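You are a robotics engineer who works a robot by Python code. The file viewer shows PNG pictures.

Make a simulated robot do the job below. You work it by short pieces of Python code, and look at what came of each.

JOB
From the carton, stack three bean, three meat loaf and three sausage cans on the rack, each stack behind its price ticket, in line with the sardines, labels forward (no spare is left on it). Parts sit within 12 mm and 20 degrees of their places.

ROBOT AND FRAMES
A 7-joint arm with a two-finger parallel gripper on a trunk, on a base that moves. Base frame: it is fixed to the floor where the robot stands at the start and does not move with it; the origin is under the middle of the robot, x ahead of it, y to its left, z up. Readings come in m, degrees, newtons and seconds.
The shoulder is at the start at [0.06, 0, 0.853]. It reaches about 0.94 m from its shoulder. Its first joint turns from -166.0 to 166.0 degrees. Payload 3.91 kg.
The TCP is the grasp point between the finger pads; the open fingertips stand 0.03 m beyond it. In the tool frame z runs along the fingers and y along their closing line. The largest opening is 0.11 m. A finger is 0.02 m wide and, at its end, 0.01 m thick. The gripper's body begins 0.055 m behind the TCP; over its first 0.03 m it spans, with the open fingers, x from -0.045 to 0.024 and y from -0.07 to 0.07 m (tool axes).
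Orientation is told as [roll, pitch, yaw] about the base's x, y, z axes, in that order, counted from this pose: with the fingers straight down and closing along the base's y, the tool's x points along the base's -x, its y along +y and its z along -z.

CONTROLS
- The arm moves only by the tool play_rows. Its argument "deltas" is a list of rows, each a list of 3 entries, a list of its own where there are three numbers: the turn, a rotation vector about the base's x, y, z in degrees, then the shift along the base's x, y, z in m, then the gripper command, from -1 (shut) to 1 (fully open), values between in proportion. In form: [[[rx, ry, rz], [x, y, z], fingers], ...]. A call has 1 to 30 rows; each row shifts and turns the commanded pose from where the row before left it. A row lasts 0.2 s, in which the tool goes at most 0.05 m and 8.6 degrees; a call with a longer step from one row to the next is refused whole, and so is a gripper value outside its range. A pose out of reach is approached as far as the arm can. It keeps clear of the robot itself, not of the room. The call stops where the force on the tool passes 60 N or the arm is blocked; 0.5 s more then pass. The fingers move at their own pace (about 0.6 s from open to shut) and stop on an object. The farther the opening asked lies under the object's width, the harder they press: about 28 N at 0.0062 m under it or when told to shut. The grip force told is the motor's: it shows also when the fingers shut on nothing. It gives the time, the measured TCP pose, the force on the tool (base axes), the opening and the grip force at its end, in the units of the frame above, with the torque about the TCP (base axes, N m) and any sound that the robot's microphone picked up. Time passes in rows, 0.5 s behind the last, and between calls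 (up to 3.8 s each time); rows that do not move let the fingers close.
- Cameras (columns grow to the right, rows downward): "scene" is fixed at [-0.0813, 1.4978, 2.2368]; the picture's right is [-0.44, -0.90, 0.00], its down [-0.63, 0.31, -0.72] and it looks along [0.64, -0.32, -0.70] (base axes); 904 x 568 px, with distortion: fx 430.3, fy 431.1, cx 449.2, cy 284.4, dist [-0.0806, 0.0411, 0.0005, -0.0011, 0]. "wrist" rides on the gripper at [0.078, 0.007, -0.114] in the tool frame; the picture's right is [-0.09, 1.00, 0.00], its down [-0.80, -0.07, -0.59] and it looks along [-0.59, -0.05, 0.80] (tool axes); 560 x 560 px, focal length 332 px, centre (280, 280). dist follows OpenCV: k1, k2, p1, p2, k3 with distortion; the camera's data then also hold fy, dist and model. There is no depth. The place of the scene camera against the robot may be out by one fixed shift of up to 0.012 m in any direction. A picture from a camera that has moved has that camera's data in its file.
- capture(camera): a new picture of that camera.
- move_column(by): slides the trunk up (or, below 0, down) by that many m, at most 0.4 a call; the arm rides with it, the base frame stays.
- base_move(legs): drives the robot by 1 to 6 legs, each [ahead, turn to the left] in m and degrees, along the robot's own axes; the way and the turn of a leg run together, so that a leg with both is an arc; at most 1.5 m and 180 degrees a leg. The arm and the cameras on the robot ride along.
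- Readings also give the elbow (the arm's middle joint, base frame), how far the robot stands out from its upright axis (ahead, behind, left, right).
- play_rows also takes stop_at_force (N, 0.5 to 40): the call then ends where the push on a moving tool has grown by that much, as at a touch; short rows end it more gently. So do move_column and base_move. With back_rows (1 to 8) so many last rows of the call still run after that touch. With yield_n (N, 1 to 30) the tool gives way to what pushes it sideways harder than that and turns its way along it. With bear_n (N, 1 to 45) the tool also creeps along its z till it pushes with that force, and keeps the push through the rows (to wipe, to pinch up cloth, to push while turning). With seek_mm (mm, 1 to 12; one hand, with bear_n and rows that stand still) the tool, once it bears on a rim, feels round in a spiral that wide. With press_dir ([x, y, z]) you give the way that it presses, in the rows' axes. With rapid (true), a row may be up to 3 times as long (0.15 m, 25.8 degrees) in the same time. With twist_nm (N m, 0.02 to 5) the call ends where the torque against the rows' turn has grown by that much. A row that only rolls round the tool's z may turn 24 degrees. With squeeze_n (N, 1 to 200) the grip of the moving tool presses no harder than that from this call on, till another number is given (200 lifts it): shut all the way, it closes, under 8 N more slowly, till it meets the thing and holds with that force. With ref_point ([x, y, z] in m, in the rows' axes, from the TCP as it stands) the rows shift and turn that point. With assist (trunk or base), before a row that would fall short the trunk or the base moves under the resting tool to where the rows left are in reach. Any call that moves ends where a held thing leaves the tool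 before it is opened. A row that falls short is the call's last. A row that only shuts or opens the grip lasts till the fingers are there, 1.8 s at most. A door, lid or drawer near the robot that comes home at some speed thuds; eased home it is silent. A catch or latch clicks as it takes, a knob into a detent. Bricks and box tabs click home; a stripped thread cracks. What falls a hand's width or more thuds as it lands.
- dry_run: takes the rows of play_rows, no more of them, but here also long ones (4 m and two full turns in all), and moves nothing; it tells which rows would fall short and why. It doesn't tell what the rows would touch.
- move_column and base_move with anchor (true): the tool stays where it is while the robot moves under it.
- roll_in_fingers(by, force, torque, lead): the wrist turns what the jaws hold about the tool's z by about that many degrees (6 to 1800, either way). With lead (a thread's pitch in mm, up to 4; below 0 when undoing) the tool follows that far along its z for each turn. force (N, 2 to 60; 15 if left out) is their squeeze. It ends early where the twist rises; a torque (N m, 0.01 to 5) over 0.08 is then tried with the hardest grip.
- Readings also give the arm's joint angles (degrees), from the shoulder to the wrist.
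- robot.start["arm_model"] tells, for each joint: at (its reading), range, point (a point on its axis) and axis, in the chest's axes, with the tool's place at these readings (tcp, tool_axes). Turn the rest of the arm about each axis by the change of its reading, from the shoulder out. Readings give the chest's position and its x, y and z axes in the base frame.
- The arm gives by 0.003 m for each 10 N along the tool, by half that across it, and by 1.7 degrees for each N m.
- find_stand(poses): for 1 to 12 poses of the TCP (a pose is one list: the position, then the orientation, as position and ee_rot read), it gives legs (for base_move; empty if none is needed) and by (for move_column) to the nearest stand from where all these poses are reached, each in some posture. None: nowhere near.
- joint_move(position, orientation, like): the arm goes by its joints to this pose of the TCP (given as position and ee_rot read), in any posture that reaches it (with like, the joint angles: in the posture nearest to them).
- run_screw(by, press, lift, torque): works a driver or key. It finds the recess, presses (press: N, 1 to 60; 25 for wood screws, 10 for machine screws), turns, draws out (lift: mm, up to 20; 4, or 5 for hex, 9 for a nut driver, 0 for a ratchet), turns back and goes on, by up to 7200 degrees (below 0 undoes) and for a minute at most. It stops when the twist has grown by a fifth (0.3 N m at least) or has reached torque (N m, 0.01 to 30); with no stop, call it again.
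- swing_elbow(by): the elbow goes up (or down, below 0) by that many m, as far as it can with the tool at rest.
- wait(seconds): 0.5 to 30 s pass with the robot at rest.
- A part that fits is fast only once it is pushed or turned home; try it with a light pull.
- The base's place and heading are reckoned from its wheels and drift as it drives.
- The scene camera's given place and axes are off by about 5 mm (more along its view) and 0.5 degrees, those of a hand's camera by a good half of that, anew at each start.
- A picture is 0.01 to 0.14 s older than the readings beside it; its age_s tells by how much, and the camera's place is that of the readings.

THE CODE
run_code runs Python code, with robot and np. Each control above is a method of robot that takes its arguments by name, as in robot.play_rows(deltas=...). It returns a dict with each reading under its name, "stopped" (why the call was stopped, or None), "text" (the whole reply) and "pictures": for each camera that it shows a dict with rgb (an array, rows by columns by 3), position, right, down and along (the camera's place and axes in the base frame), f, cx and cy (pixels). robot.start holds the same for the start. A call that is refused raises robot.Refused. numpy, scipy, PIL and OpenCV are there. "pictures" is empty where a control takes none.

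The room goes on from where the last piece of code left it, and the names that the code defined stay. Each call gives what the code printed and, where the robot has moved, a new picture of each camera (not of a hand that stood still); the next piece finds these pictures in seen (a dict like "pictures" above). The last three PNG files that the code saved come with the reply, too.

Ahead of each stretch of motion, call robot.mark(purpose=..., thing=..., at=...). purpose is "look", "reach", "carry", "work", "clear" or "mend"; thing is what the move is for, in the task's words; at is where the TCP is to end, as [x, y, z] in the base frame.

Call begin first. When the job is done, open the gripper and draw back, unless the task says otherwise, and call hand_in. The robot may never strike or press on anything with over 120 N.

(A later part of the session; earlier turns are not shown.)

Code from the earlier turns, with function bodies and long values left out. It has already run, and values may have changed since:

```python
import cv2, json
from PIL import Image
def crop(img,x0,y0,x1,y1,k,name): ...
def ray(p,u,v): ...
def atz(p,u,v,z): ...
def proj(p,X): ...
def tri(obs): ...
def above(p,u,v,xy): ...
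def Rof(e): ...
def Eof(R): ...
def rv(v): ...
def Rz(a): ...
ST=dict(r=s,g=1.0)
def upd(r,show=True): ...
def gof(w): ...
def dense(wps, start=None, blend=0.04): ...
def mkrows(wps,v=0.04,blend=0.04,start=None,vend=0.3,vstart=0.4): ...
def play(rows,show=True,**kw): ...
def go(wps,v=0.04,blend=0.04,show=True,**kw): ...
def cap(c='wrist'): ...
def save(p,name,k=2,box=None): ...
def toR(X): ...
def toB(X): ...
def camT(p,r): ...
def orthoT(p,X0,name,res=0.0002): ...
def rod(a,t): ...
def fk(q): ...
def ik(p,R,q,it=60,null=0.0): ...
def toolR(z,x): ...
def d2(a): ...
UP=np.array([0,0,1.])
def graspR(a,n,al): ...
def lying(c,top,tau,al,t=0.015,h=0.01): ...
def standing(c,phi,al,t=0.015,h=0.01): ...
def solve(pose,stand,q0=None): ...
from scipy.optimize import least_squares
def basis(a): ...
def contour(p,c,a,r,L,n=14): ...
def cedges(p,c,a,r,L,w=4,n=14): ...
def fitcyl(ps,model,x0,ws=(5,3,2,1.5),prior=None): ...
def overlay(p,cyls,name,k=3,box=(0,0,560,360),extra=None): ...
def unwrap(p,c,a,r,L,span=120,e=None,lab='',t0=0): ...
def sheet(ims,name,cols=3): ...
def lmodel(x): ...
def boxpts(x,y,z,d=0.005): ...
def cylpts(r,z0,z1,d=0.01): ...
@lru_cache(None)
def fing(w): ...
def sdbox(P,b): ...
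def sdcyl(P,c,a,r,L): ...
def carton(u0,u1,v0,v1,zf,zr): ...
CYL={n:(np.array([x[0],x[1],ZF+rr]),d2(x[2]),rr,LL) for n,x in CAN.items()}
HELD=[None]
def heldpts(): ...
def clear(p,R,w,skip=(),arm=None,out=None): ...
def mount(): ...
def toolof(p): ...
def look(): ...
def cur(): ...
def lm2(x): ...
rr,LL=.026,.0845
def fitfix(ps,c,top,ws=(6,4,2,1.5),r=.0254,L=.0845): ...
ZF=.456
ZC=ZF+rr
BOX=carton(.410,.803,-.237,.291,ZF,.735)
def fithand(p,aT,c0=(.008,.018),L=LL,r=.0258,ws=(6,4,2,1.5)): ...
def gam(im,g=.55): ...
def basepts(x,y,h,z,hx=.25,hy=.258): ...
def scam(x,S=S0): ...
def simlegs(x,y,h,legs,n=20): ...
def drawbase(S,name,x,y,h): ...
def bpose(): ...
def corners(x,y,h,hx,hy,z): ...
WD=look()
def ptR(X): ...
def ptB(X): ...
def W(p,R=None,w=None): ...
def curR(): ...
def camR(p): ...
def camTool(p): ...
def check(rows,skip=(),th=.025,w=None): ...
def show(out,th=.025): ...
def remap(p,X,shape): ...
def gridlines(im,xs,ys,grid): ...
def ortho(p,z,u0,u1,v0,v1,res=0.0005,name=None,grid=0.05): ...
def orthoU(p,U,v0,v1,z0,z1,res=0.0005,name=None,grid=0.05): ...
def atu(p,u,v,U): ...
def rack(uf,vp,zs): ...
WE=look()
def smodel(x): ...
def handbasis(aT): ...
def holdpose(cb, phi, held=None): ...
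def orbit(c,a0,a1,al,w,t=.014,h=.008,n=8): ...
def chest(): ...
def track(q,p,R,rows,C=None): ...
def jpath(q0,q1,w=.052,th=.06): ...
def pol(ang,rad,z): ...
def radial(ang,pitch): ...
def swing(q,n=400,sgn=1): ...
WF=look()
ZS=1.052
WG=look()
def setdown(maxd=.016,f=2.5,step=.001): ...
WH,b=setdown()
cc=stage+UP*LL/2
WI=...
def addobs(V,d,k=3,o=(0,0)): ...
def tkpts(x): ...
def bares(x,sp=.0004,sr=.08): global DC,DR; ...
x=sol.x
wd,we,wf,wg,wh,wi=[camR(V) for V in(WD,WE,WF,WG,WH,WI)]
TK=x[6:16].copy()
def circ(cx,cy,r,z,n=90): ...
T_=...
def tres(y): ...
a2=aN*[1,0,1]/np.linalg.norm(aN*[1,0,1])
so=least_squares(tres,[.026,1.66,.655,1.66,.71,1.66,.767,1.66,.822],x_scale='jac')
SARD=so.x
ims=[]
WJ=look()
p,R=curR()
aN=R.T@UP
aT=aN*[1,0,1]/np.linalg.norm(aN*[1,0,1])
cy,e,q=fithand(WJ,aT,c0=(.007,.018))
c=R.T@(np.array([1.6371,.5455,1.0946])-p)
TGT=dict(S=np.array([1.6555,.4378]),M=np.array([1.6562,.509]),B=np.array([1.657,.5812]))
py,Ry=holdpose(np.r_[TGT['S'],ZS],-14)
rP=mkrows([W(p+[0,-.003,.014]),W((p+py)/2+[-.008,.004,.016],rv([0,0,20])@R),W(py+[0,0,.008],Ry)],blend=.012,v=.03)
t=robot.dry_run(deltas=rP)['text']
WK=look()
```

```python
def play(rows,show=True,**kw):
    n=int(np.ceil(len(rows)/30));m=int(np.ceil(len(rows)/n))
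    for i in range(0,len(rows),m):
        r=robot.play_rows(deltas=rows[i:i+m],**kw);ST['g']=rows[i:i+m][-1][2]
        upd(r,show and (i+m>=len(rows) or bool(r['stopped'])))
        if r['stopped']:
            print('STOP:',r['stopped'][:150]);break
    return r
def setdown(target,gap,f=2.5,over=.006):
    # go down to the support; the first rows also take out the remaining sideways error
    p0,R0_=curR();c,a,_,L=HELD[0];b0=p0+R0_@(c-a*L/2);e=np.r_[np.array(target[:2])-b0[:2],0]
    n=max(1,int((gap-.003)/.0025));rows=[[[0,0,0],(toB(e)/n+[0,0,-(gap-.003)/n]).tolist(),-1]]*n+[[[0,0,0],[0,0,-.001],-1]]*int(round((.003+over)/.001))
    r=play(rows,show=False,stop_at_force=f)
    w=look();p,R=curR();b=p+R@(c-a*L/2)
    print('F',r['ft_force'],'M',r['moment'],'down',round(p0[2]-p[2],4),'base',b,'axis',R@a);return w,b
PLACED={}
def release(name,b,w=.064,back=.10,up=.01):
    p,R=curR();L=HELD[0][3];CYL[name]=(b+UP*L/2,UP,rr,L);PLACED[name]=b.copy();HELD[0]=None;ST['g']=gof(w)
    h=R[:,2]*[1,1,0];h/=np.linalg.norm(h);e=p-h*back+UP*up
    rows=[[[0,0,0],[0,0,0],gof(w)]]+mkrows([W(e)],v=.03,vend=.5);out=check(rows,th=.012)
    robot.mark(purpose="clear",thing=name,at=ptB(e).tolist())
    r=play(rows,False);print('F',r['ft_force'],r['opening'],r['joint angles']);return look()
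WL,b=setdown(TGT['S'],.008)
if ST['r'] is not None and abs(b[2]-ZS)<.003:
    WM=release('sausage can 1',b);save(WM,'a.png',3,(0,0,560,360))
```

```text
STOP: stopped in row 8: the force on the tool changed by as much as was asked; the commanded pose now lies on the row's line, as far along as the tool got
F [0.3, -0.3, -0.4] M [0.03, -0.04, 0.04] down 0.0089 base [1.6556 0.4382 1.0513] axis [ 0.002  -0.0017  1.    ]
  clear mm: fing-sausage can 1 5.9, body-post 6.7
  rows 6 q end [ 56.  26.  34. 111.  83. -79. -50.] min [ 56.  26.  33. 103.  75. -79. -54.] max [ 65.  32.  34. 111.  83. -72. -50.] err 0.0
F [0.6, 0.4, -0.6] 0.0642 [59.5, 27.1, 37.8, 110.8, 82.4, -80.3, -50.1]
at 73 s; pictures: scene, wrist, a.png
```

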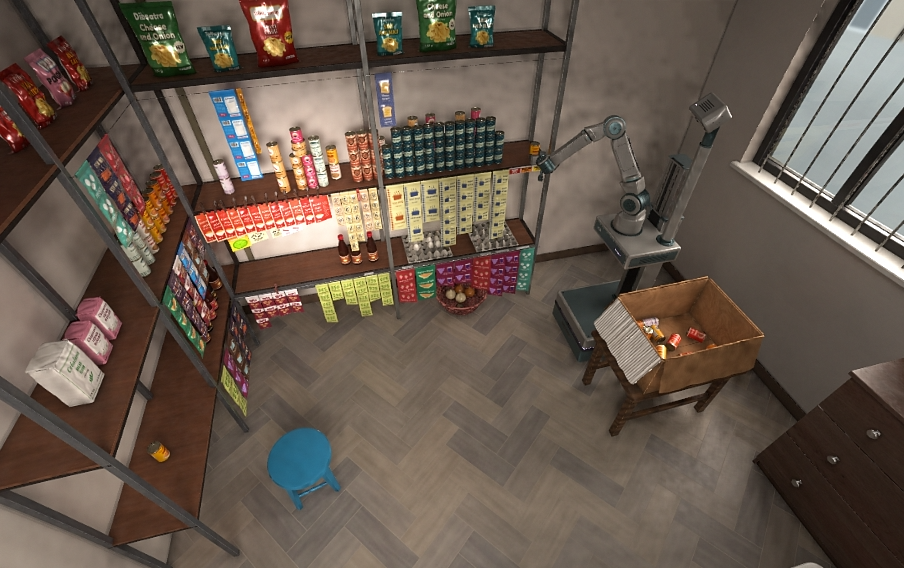

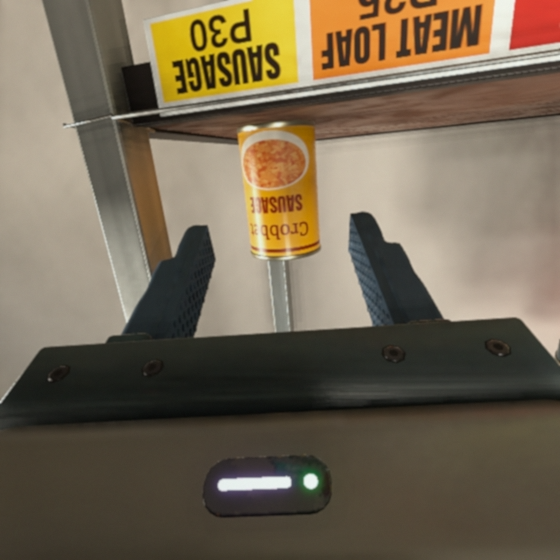

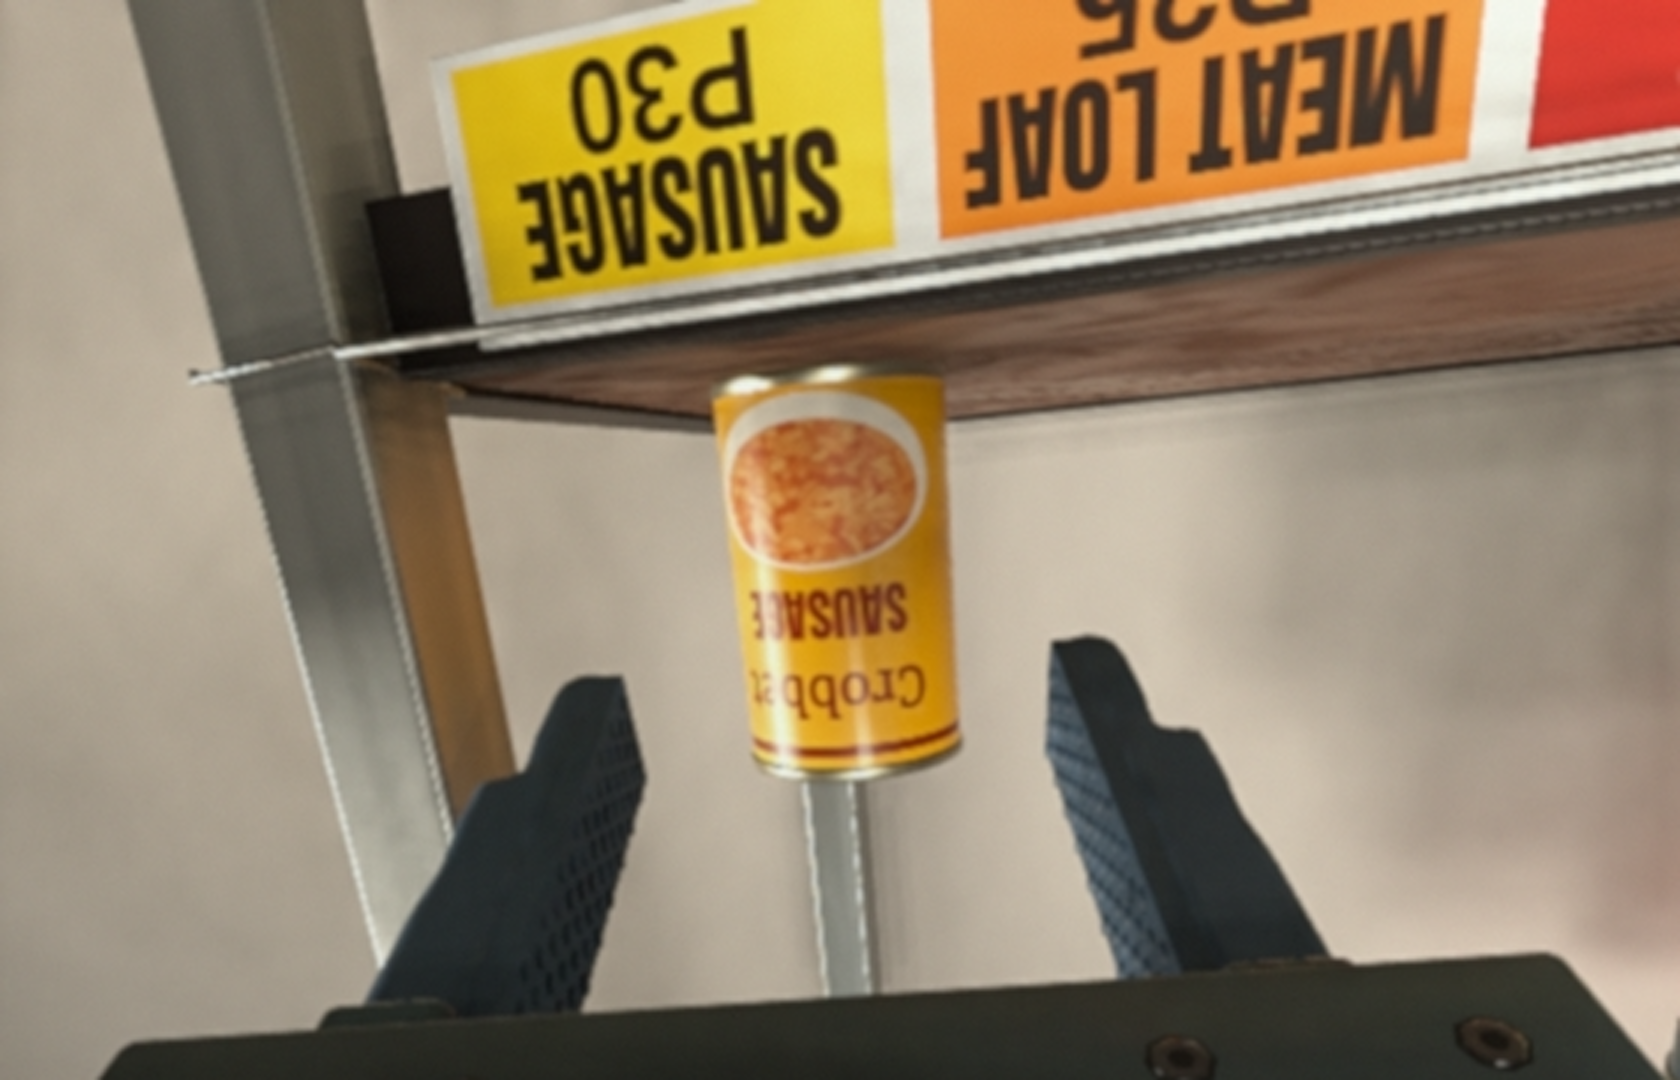

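```python
wm=camR(WM)
def atv(p,u,v,V):
    o,d=ray(p,u,v);return o+d*(V-o[1])/d[1]
j=atu(wm,385/3,290/3,1.576);print('junction',j,'front',atv(wm,335/3,352/3,j[1]),'rear',atv(wm,470/3,560/3,j[1]),'outer',atu(wm,230/3,375/3,1.565))
print('post corner',tri([(wm,335/3,352/3),(we,440/3,143/3)]),tri([(wm,230/3,375/3),(we,303/3,132/3)]))
P=tkpts(TK);print([(n,(proj(wm,P[n])[0]*3).round()) for n in('yTL','yTR','yBR','oTR','oTL','rTR')])
def hmask():
    m=np.ones((560,560),bool);yy,xx=np.mgrid[:560,:560];m[yy>347-xx*29/515-4]=False;return m
wm['mask']=hmask()
xx,e=fitcyl([wm],lambda y:(np.array([y[0],y[1],y[2]+y[3]/2]),UP,.0259,y[3]),np.array([1.6556,.438,1.0515,.0845]),ws=(3,2,1.5));print(xx,e)
cyS=(np.array([xx[0],xx[1],xx[2]+xx[3]/2]),UP,.0259,xx[3]);overlay(wm,[cyS],'a.png',6,(210,100,350,280));sheet([unwrap(wm,*cyS)],'b.png',1)
for n in list(CYL):
    c,a,r_,L=CYL[n]
    if c[2]<.6: CYL[n]=(np.array([c[0],c[1],ZF+(.042 if n=='M3' else rr)]),a,r_,L)
p,R=curR()
pS1,RS1=lying(CYL['S1'][0],145.6,18,10)
def swingout(pend,Rend,w,rad=.6,z=(1.05,.98,.93)):
    return [W(pol(58,rad,z[0]),radial(45,22),w),W(pol(98,rad,z[1]),radial(95,52)),W(pol(138,rad-.03,z[2]),radial(128,75)),W(pend,Rend)]
pl=pS1-RS1[:,2]*.33
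rows=mkrows(swingout(pl,RS1,.07),blend=.1,v=.048);check(rows,th=.06)
qs,em=track(np.array(ST['r']['joint angles']),*cur(),rows);print(qs[::6].round(0),pl)
```

```text
junction [1.576  0.3882 1.039 ] front [1.5612 0.3882 1.0493] rear [1.584  0.3882 1.0818] outer [1.565  0.3641 1.0497]
post corner (array([1.5631, 0.3866, 1.049 ]), [array([0., 0.]), array([0., 0.])]) (array([1.5661, 0.3627, 1.049 ]), [array([-0.8, -0.9]), array([0.5, 1. ])])
[('yTL', array([893., 250.])), ('yTR', array([491., 311.])), ('yBR', array([449.,  77.])), ('oTR', array([937., 243.])), ('oTL', array([1464.,  162.])), ('rTR', array([1524.,  153.]))]
[1.6601 0.4372 1.0519 0.0845] 0.18868162166300834
  clear mm: fing-left 36.3, fing-post 38.0, fing-shelf 39.2
  rows 33 q end [ -31.   80.   71.   92.  120.  -61. -128.] min [ -31.   25.   38.   92.   43.  -79. -128.] max [ 59.  80.  71. 125. 120. -22. -43.] err 0.0
[[  59.   27.   38.  111.   81.  -79.  -50.]
 [  57.   25.   39.  118.   71.  -67.  -48.]
 [  58.   26.   40.  122.   52.  -53.  -44.]
 [  54.   27.   44.  124.   44.  -41.  -46.]
 [  42.   26.   44.  123.   55.  -31.  -59.]
 [  26.   30.   41.  116.   80.  -22.  -86.]
 [  18.   35.   48.  113.  101.  -28. -108.]
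 [   8.   40.   56.  112.  107.  -39. -114.]
 [  -5.   49.   62.  105.  112.  -50. -119.]
 [ -16.   61.   66.  101.  116.  -56. -122.]
 [ -26.   73.   69.   96.  119.  -59. -125.]] [0.5798 0.2332 0.8051]
at 73 s; pictures: a.png, b.png
```

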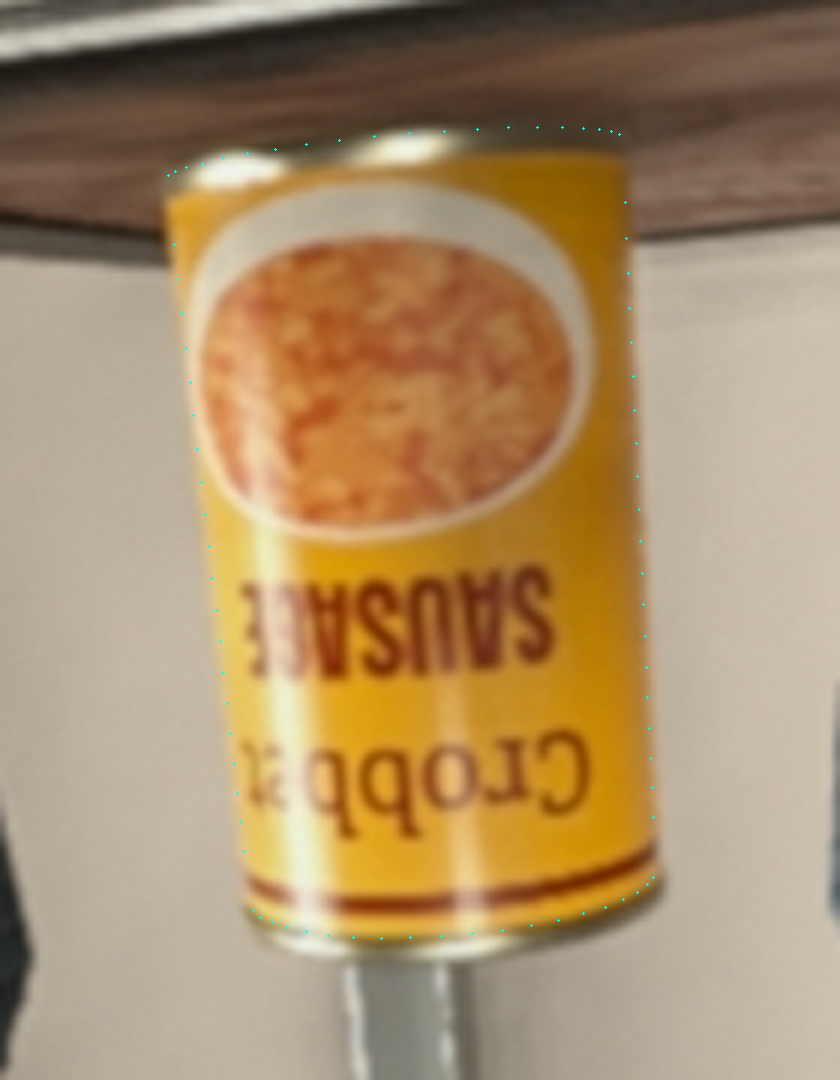

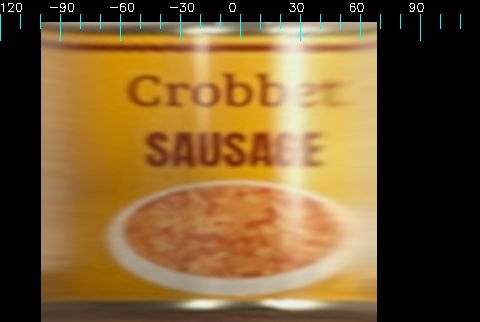

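```python
BOX['post']=[(1.562,1.589),(.362,.388),(0,2)];BOX['lip']=[(1.589,1.87),(.362,.388),(ZS,ZS+.013)]
LL=.086
qn=np.array(ST['r']['joint angles'])
def swingout(pend,Rend,w,dh=(-13,-3,-10),pt=(22,52,75),rad=.6,z=(1.05,.98,.93)):
    return [W(pol(58,rad,z[0]),radial(58+dh[0],pt[0]),w),W(pol(98,rad,z[1]),radial(98+dh[1],pt[1])),W(pol(138,rad-.03,z[2]),radial(138+dh[2],pt[2])),W(pend,Rend)]
pl=pS1-RS1[:,2]*.16+[0,0,.17]
for dh,pt in(((-5,15,0),(22,52,75)),((0,25,10),(25,55,75)),((5,20,5),(30,65,80)),((-5,10,10),(25,50,70)),((-5,30,20),(22,45,70))):
    rows=mkrows(swingout(pl,RS1,.07,dh,pt),blend=.1,v=.048);qs,em=track(qn,*cur(),rows);print(dh,pt,len(rows),qs[-1].round(0),np.abs(np.diff(qs,axis=0)).max(0).round(0),round(em,4))
```

```text
(-5, 15, 0) (22, 52, 75) 35 [-78.  50.   0.  95.  30.  43.  -4.] [7. 1. 5. 2. 4. 4. 3.] 0.0
(0, 25, 10) (25, 55, 75) 35 [-69.  51.  13.  95.  16.  40.   6.] [5. 1. 3. 2. 4. 3. 3.] 0.0
(5, 20, 5) (30, 65, 80) 36 [-72.  50.   9.  95.  21.  41.   3.] [8. 1. 7. 2. 4. 3. 3.] 0.0
(-5, 10, 10) (25, 50, 70) 35 [-82.  50.  -5.  95.  36.  45.  -9.] [7. 1. 6. 2. 4. 3. 3.] 0.0
(-5, 30, 20) (22, 45, 70) 35 [-66.  51.  18.  95.  10.  39.  10.] [5. 2. 3. 2. 4. 3. 2.] 0.0
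at 73 s; pictures: none, as the robot has not moved
```

```python
rows=mkrows(swingout(pl,RS1,.07,(-5,15,0),(22,52,75)),blend=.1,v=.0495);check(rows,th=.06)
print(robot.dry_run(deltas=rows[:30])['text'])
robot.mark(purpose="reach",thing="sausage can",at=ptB(pS1).tolist())
play(rows);WN=look();wn=camR(WN);overlay(wn,[cy for n,cy in CYL.items() if cy[0][2]<.6],'a.png')
```

```text
clear mm: fing-post 35.5, fing-shelf 39.6, fing-lip 57.5
  rows 34 q end [-78.  50.   0.  95.  30.  43.  -4.] min [-78.  24. -19.  95.  22. -79. -62.] max [ 62.  50.  46. 126.  81.  43.  -4.] err 0.0
every row is in reach
{'stopped': None, 'time': 80.9, 'position': [0.618, 0.0257, 0.8164], 'ee_rot': [18.4, 9.6, 139.9], 'ft_force': [-0.6, 0.5, -0.3], 'moment': [0.02, 0.02, -0.02], 'opening': 0.0703, 'gripper_force': 0.0, 'joint angles': [-80.6, 49.7, -3.1, 94.8, 33.8, 44.1, -6.7], 'elbow': [0.8465, -0.004, 1.2665]}
at 81 s; pictures: scene, wrist, a.png
```

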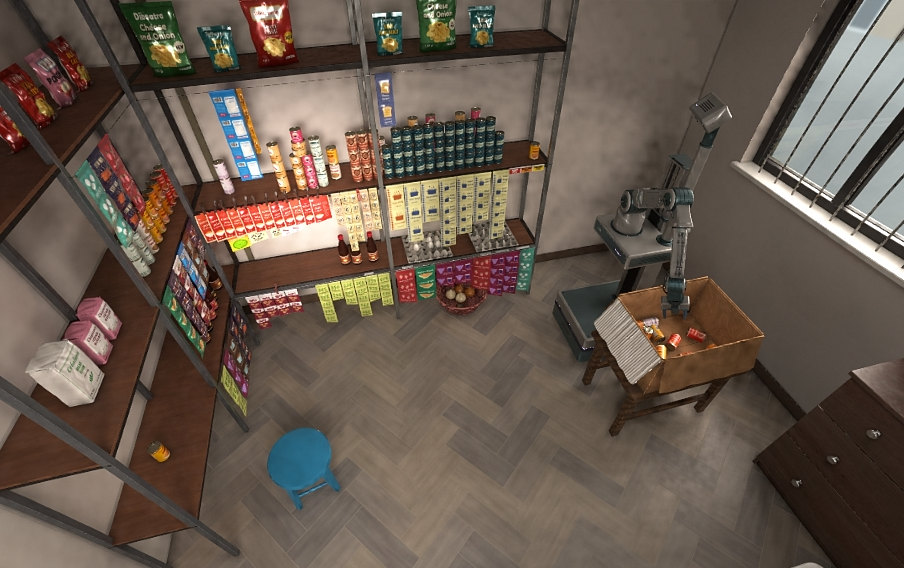

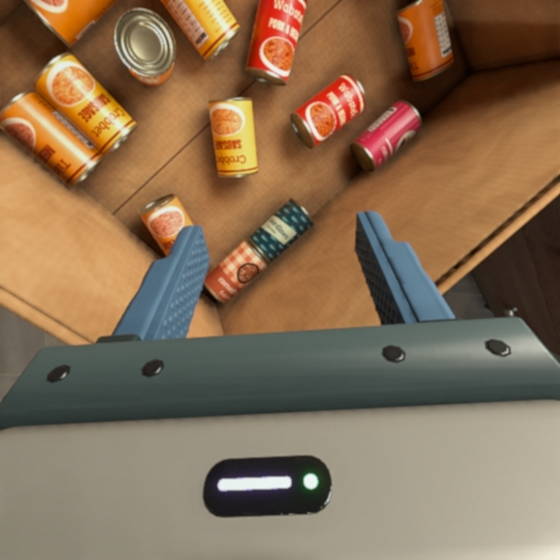

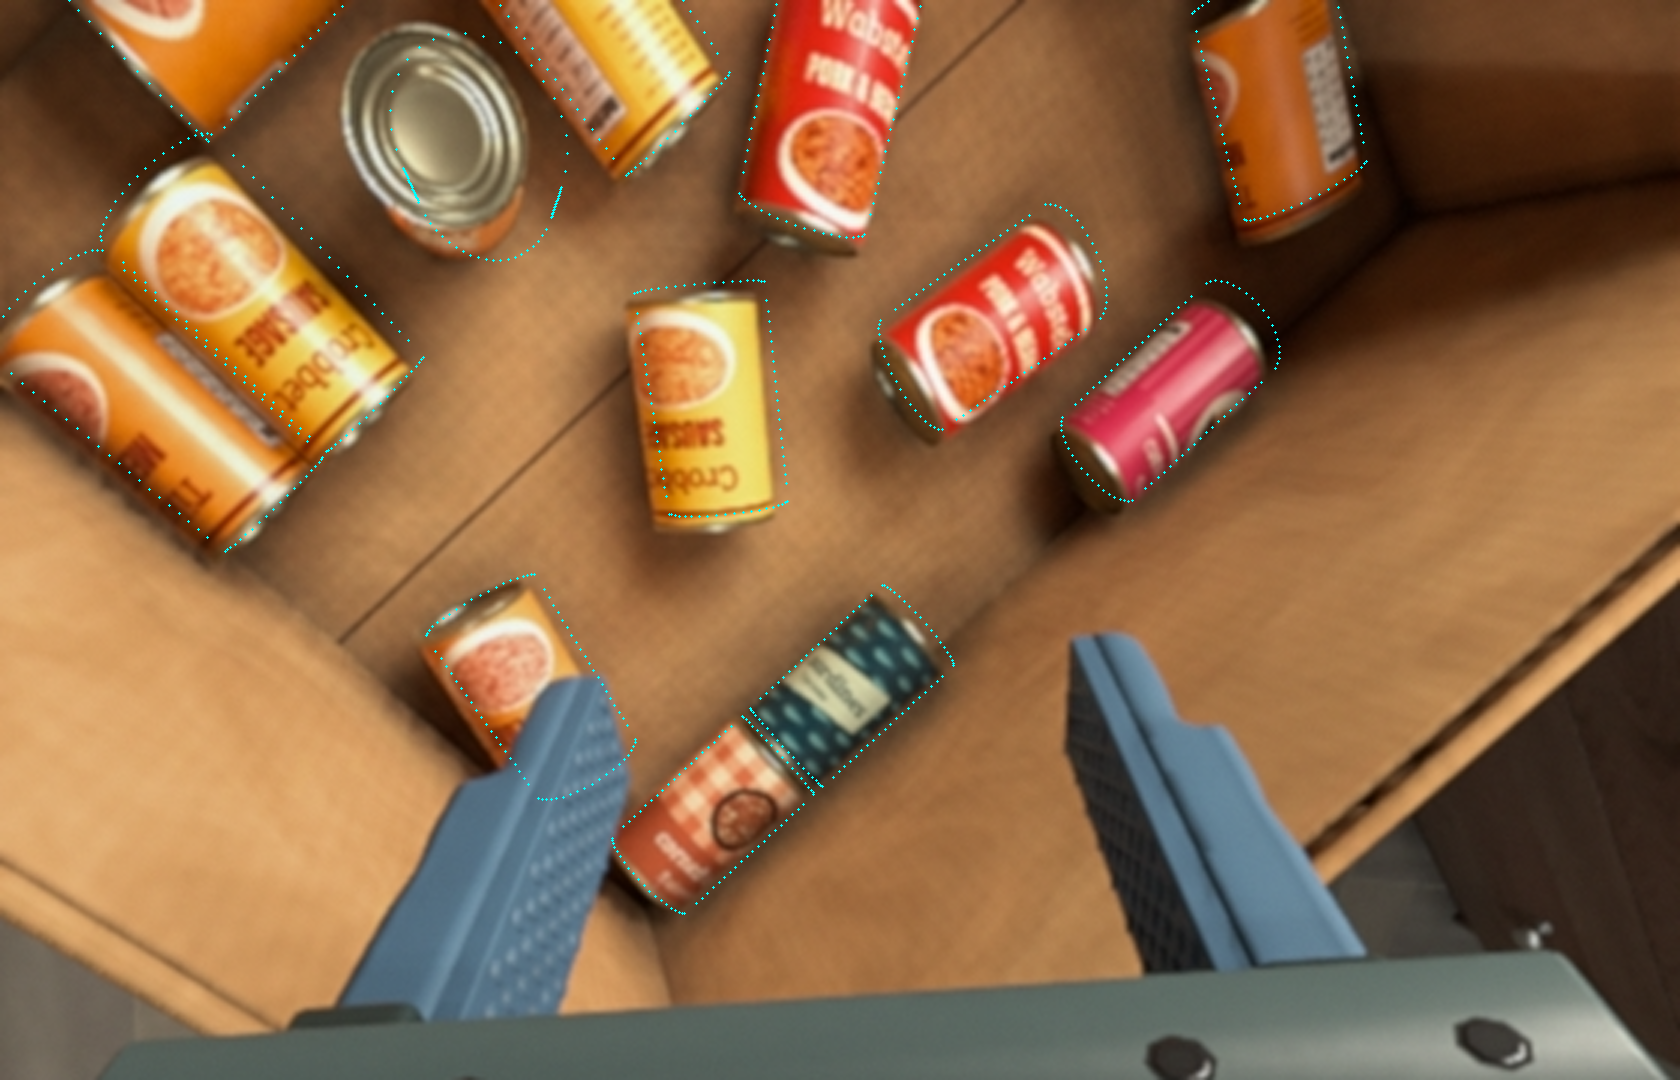

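```python
def fmask(w):
    m=hmask().astype(np.uint8);q=camTool(WN);F=fing(round(w,3))
    for sg in(1,-1):
        uv=proj(q,F[F[:,1]*sg>0]);cv2.fillConvexPoly(m,cv2.convexHull(uv.astype(np.int32)),0)
    return cv2.erode(m,np.ones((9,9),np.uint8)).astype(bool)
def top(n): a=CYL[n][1];return np.degrees(np.arctan2(a[1],a[0]))
def refit(ws_,n,dx=(0,0),ws=(5,3,2,1.5),c0=None):
    c,a,r_,L=CYL[n]
    if abs(a[2])>.9: m=lambda y:(np.array([y[0],y[1],c[2]]),UP,.0258,LL);x0=np.array(c[:2] if c0 is None else c0)+dx
    else: m=lambda y:(np.array([y[0],y[1],ZF+rr]),d2(y[2]),.0257,LL-.001);x0=np.r_[np.array(c[:2] if c0 is None else c0)+dx,top(n)]
    y,e=fitcyl(ws_,m,x0,ws=ws);c2,a2,_,_=m(y);CYL[n]=(c2,a2,rr,LL);print(n,y,round(e,2))
wn['mask']=fmask(.07)
for n in('S1','B1','B3','M1','M2','S4','M5','S3','pink','sard','corned'):refit([wn],n,(-.003,.005))
refit([wn],'M3',c0=(.683,.133))
for n in('B2','lilac','M4'):CYL[n]=(CYL[n][0]+[-.001,.005,0],)+CYL[n][1:]
overlay(wn,[cy for n,cy in CYL.items() if cy[0][2]<.6],'a.png')
_=ortho(wn,ZF,.38,.82,-.3,.34,name='b.png',grid=.02)
sheet([unwrap(wn,*CYL[n][:2],.0255,LL,lab=n) for n in('S1','B1','B3','M1','M2','S4')],'c.png')
```

```text
S1 [  0.5787   0.114  144.5362] 0.25
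B1 [  0.5204  -0.0016 -96.6576] 0.33
B3 [  0.6275   0.0013 -53.9177] 0.14
M1 [  0.5023  -0.1642 169.9597] 0.2
M2 [  0.5408   0.2577 161.1994] 0.0
S4 [  0.7042   0.2153 179.3134] 0.27
M5 [  0.7046   0.2691 180.6087] 0.26
S3 [  0.7006   0.0578 180.6063] 0.0
pink [ 0.4384 -0.055  89.3867] 0.24
sard [ 0.441   0.1501 89.4323] 0.45
corned [ 0.4423  0.2389 89.4352] 0.26
M3 [0.6848 0.1297] 0.07
at 81 s; pictures: a.png, b.png, c.png
```

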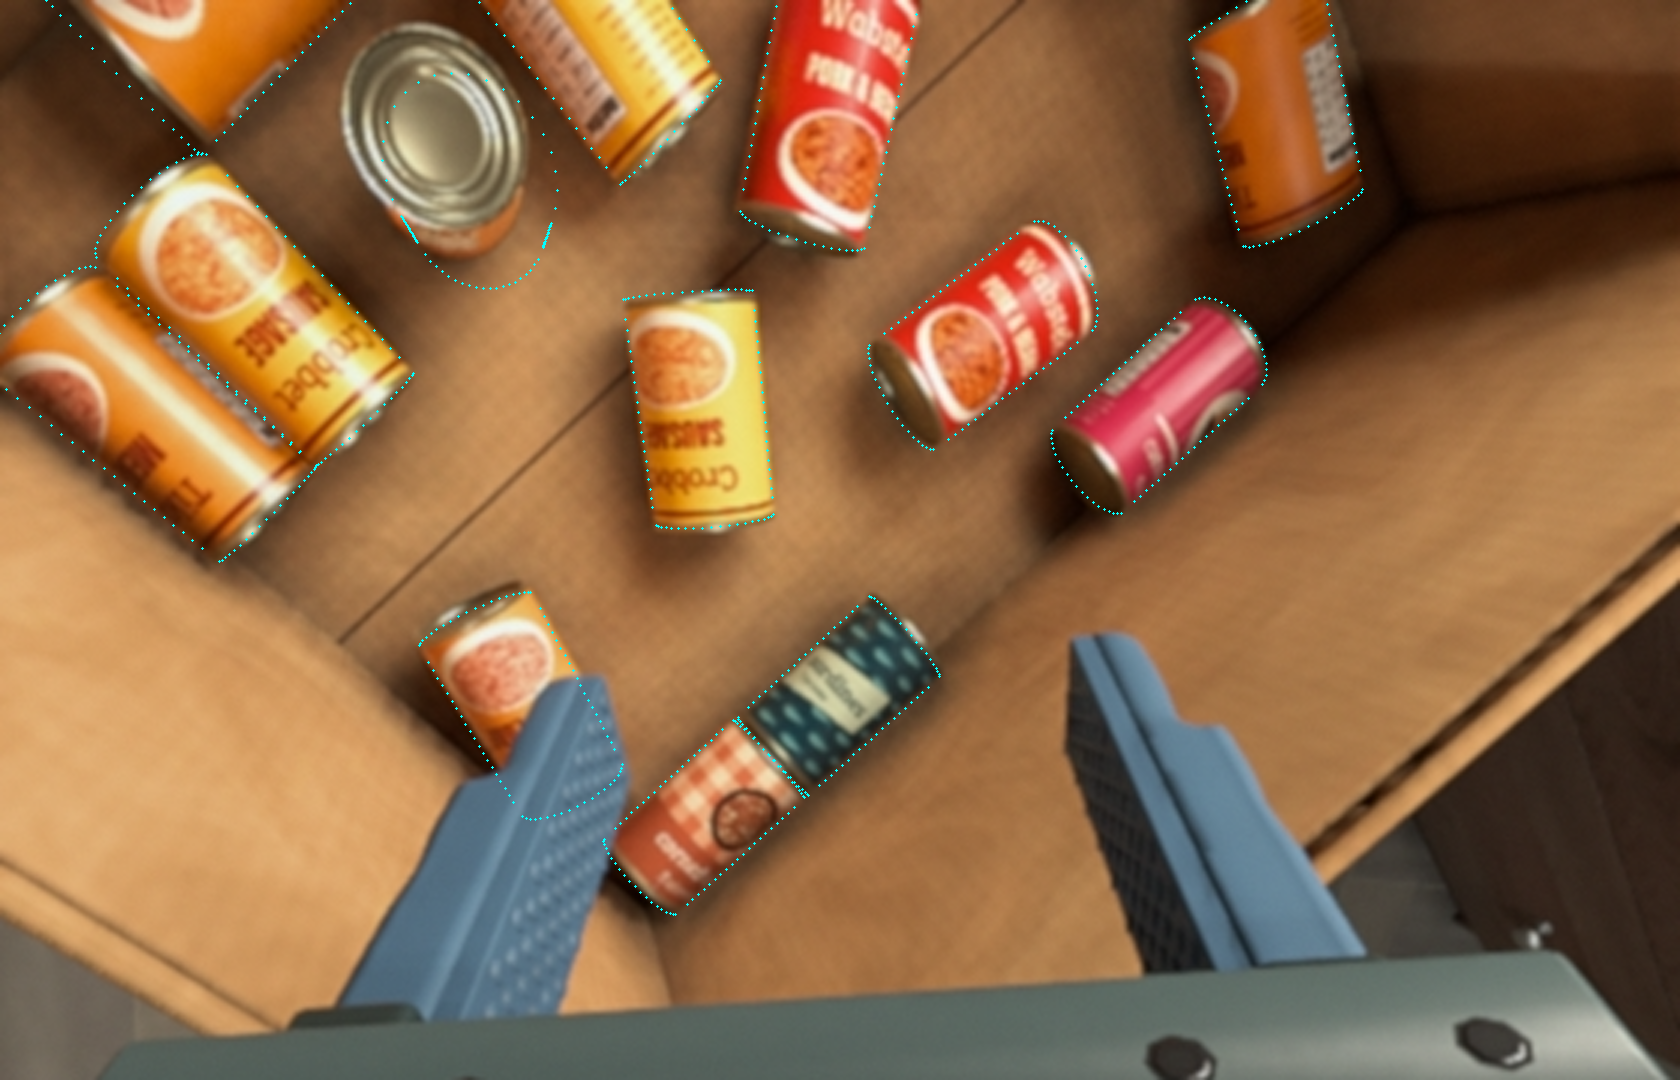

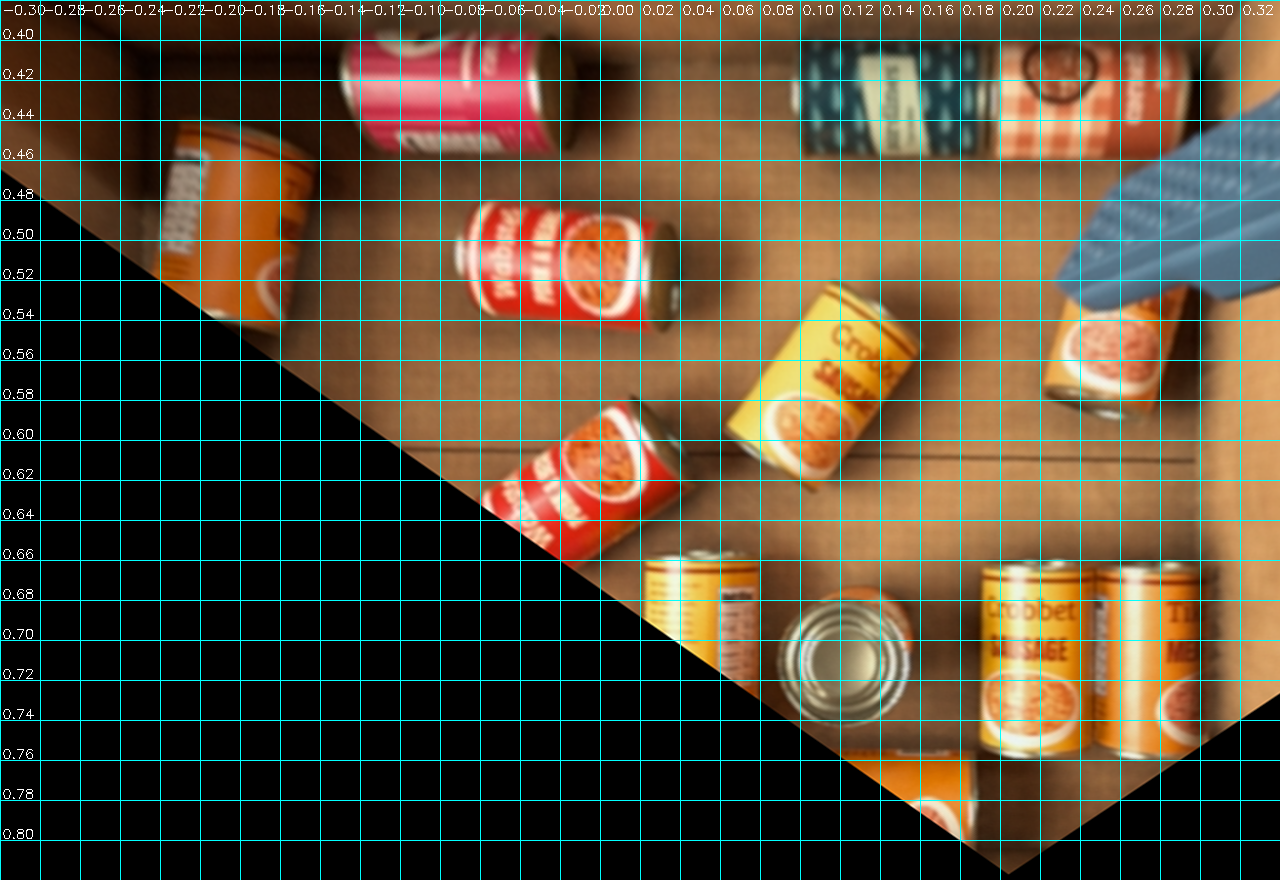

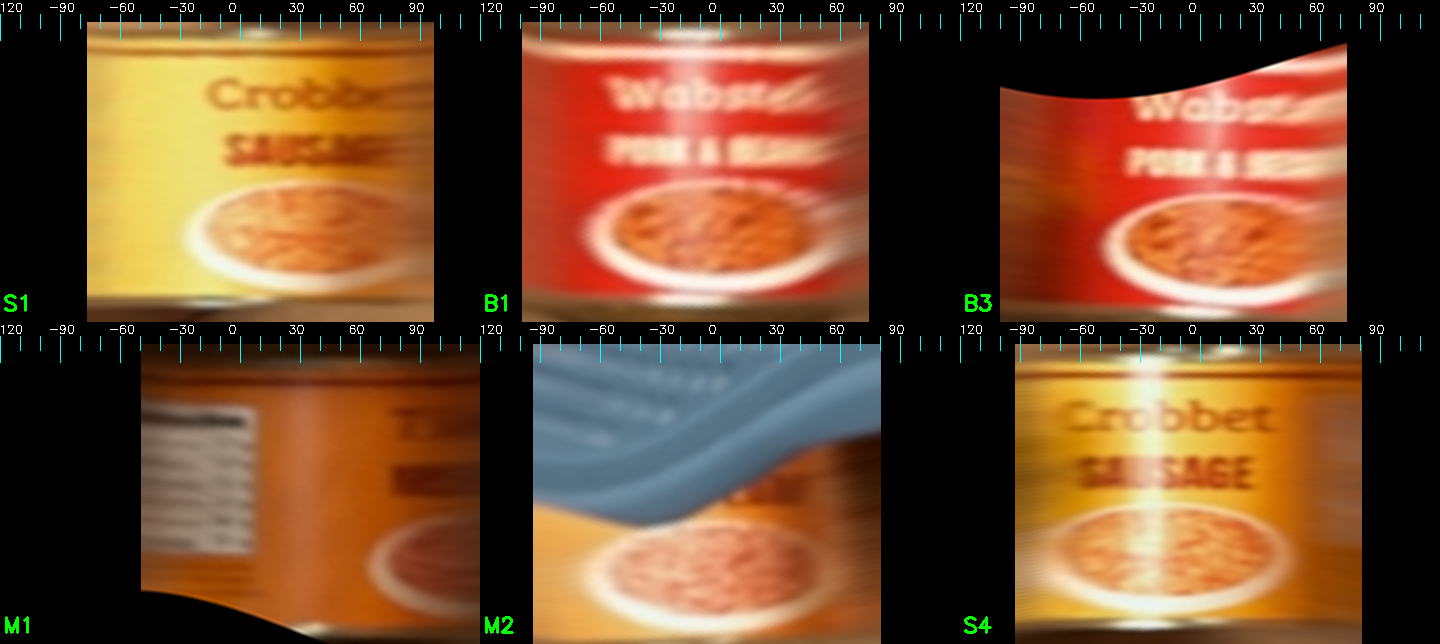

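```python
m3=atz(wn,435/3,125/3,ZF+LL);print(m3);CYL['M3']=(np.array([m3[0],m3[1],ZF+LL/2]),UP,rr,LL)
CYL['M2']=(np.array([.544,.256,ZC]),d2(164.5),rr,LL)
BOX.update(carton(.410,.803,-.235,.296,ZF,.735))
def gpose(n,tau,al,h=.008,tmax=.0145,fl=.002,w=.068):
    c=CYL[n][0];p,R=lying(c,top(n),tau,al,tmax,h);lo=(fing(w)@R.T+p)[:,2].min();k=max(0,(ZF+fl-lo))/(-R[2,2])
    return p-R[:,2]*k,R,tmax-k
pg,Rg,t=gpose('S1',18,10,w=.066);print(t);show(clear(pg,Rg,.066))
rows=mkrows([W(pg-Rg[:,2]*.15,Rg,.066),W(pg-Rg[:,2]*.08,Rg)],blend=.05,v=.045);check(rows)
play(rows,False);WO=look();wo=camR(WO);wo['mask']=fmask(.066)
refit([wo],'S1');overlay(wo,[cy for n,cy in CYL.items() if cy[0][2]<.6],'a.png');sheet([unwrap(wo,*CYL['S1'][:2],.0255,LL,lab='S1')],'b.png',1)
```

```text
[0.7001 0.129  0.542 ]
0.009674034996062928
  clear mm: fing-floor 2.0, fing-S1 7.0
  clear mm: body-left 8.2
  rows 8 q end [-78.  80.   4.  79.  36.  29. -13.] min [-80.  51.  -3.  79.  34.  29. -13.] max [-77.  80.   4.  95.  36.  43.  -8.] err 0.0
S1 [  0.5783   0.1142 144.3264] 0.45
at 83 s; pictures: scene, wrist, a.png, b.png
```

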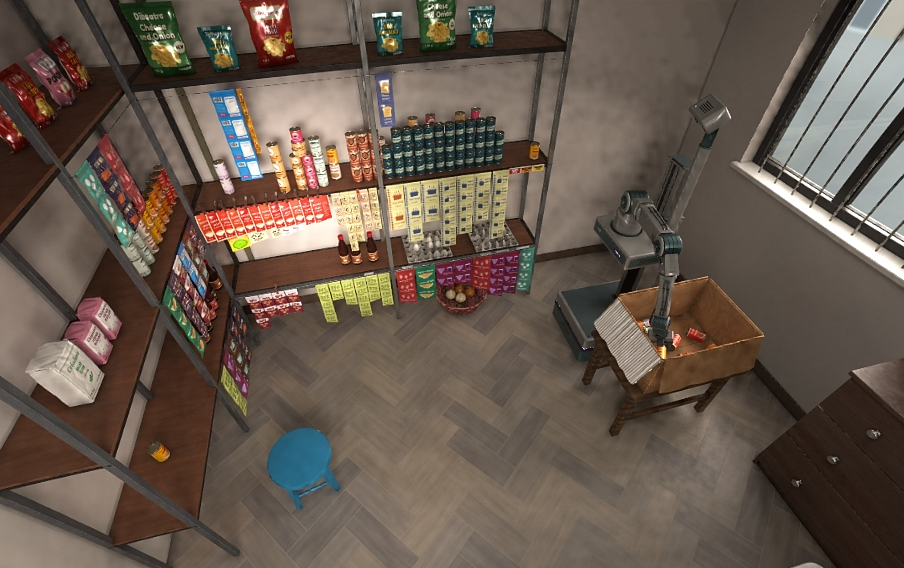

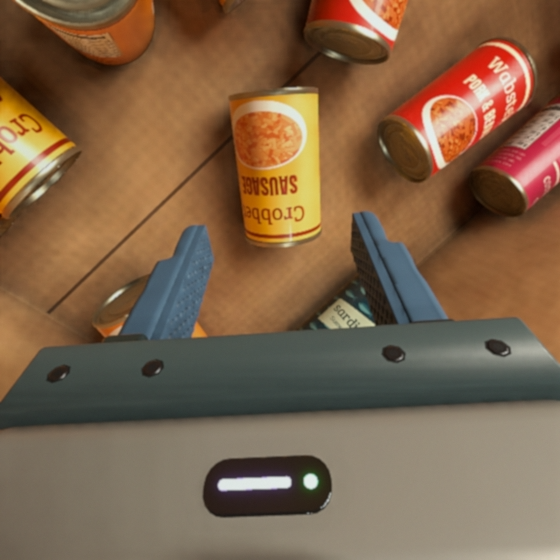

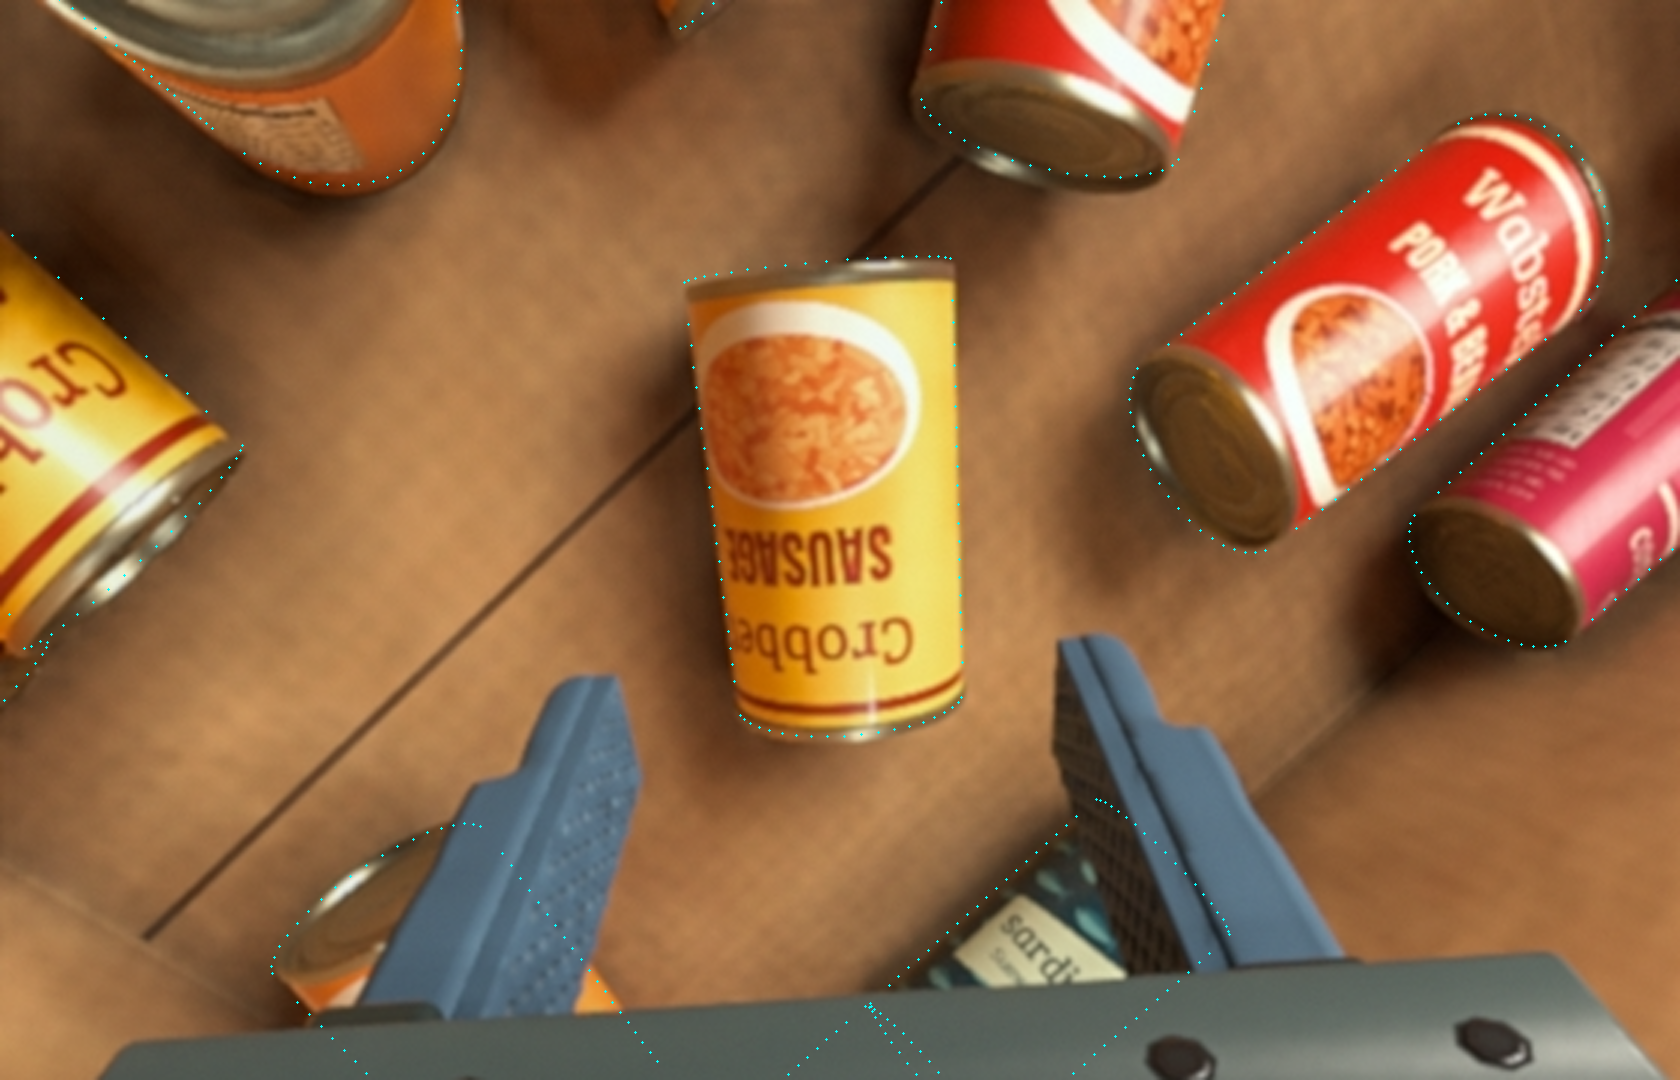

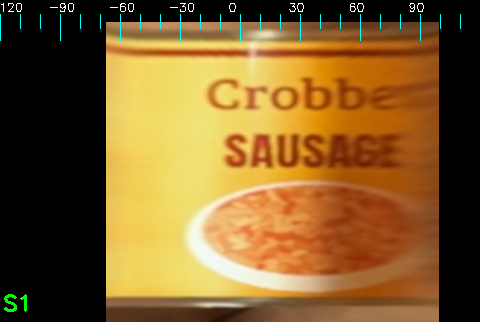

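```python
def grab(n,pg,Rg,w,thing,via=.035):
    rows=mkrows([W(pg-Rg[:,2]*via,Rg,w),W(pg,Rg)],blend=.015,v=.022,vend=.2);check(rows,th=.012)
    play(rows,False);look();p,R=curR();print('err',p-pg,'F',ST['r']['ft_force'])
    if np.linalg.norm(ST['r']['ft_force'])>6: print('force!');return None
    r=play([[[0,0,0],[0,0,0],-1]],False);print('opening',r['opening'],r['gripper_force'],'F',r['ft_force'])
    Wx=look();p,R=curR();c,a,_,_=CYL[n];aT=R.T@a;print('axis in tool',aT,'pred c',R.T@(c-p));aT=aT*[1,0,1];aT/=np.linalg.norm(aT)
    c0=R.T@(c-p);cy,e,q=fithand(Wx,aT,c0=(c0[0],c0[2]),L=LL,ws=(4,3,2,1.5));print('fit c',cy[0],round(e,2))
    HELD[0]=(cy[0]*[1,0,1],aT,rr,LL);del CYL[n]
    overlay(q,[cy],'a.png',3,(140,90,420,350));sheet([unwrap(q,cy[0],aT,.0255,LL,e=handbasis(aT))],'b.png',1)
    return Wx
pg,Rg,t=gpose('S1',16,10,w=.064);print(t)
WP=grab('S1',pg,Rg,.064,'sausage can')
```

```text
0.011359982136534363
  clear mm: fing-floor 2.0, fing-S1 6.0
  rows 7 q end [-83.  91.   2.  68.  37.  29.  -9.] min [-83.  80.   1.  68.  37.  29. -14.] max [-79.  91.   2.  79.  39.  30.  -9.] err 0.0
err [ 0.0001 -0.0002  0.001 ] F [-0.5, 0.3, 0.6]
opening 0.0517 28.6 F [0.6, -1.3, 0.7]
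axis in tool [-0.9852 -0.0014 -0.1714] pred c [ 0.0077 -0.0006  0.0209]
fit c [0.0069 0.0004 0.0197] 0.26
at 86 s; pictures: scene, wrist, a.png, b.png
```

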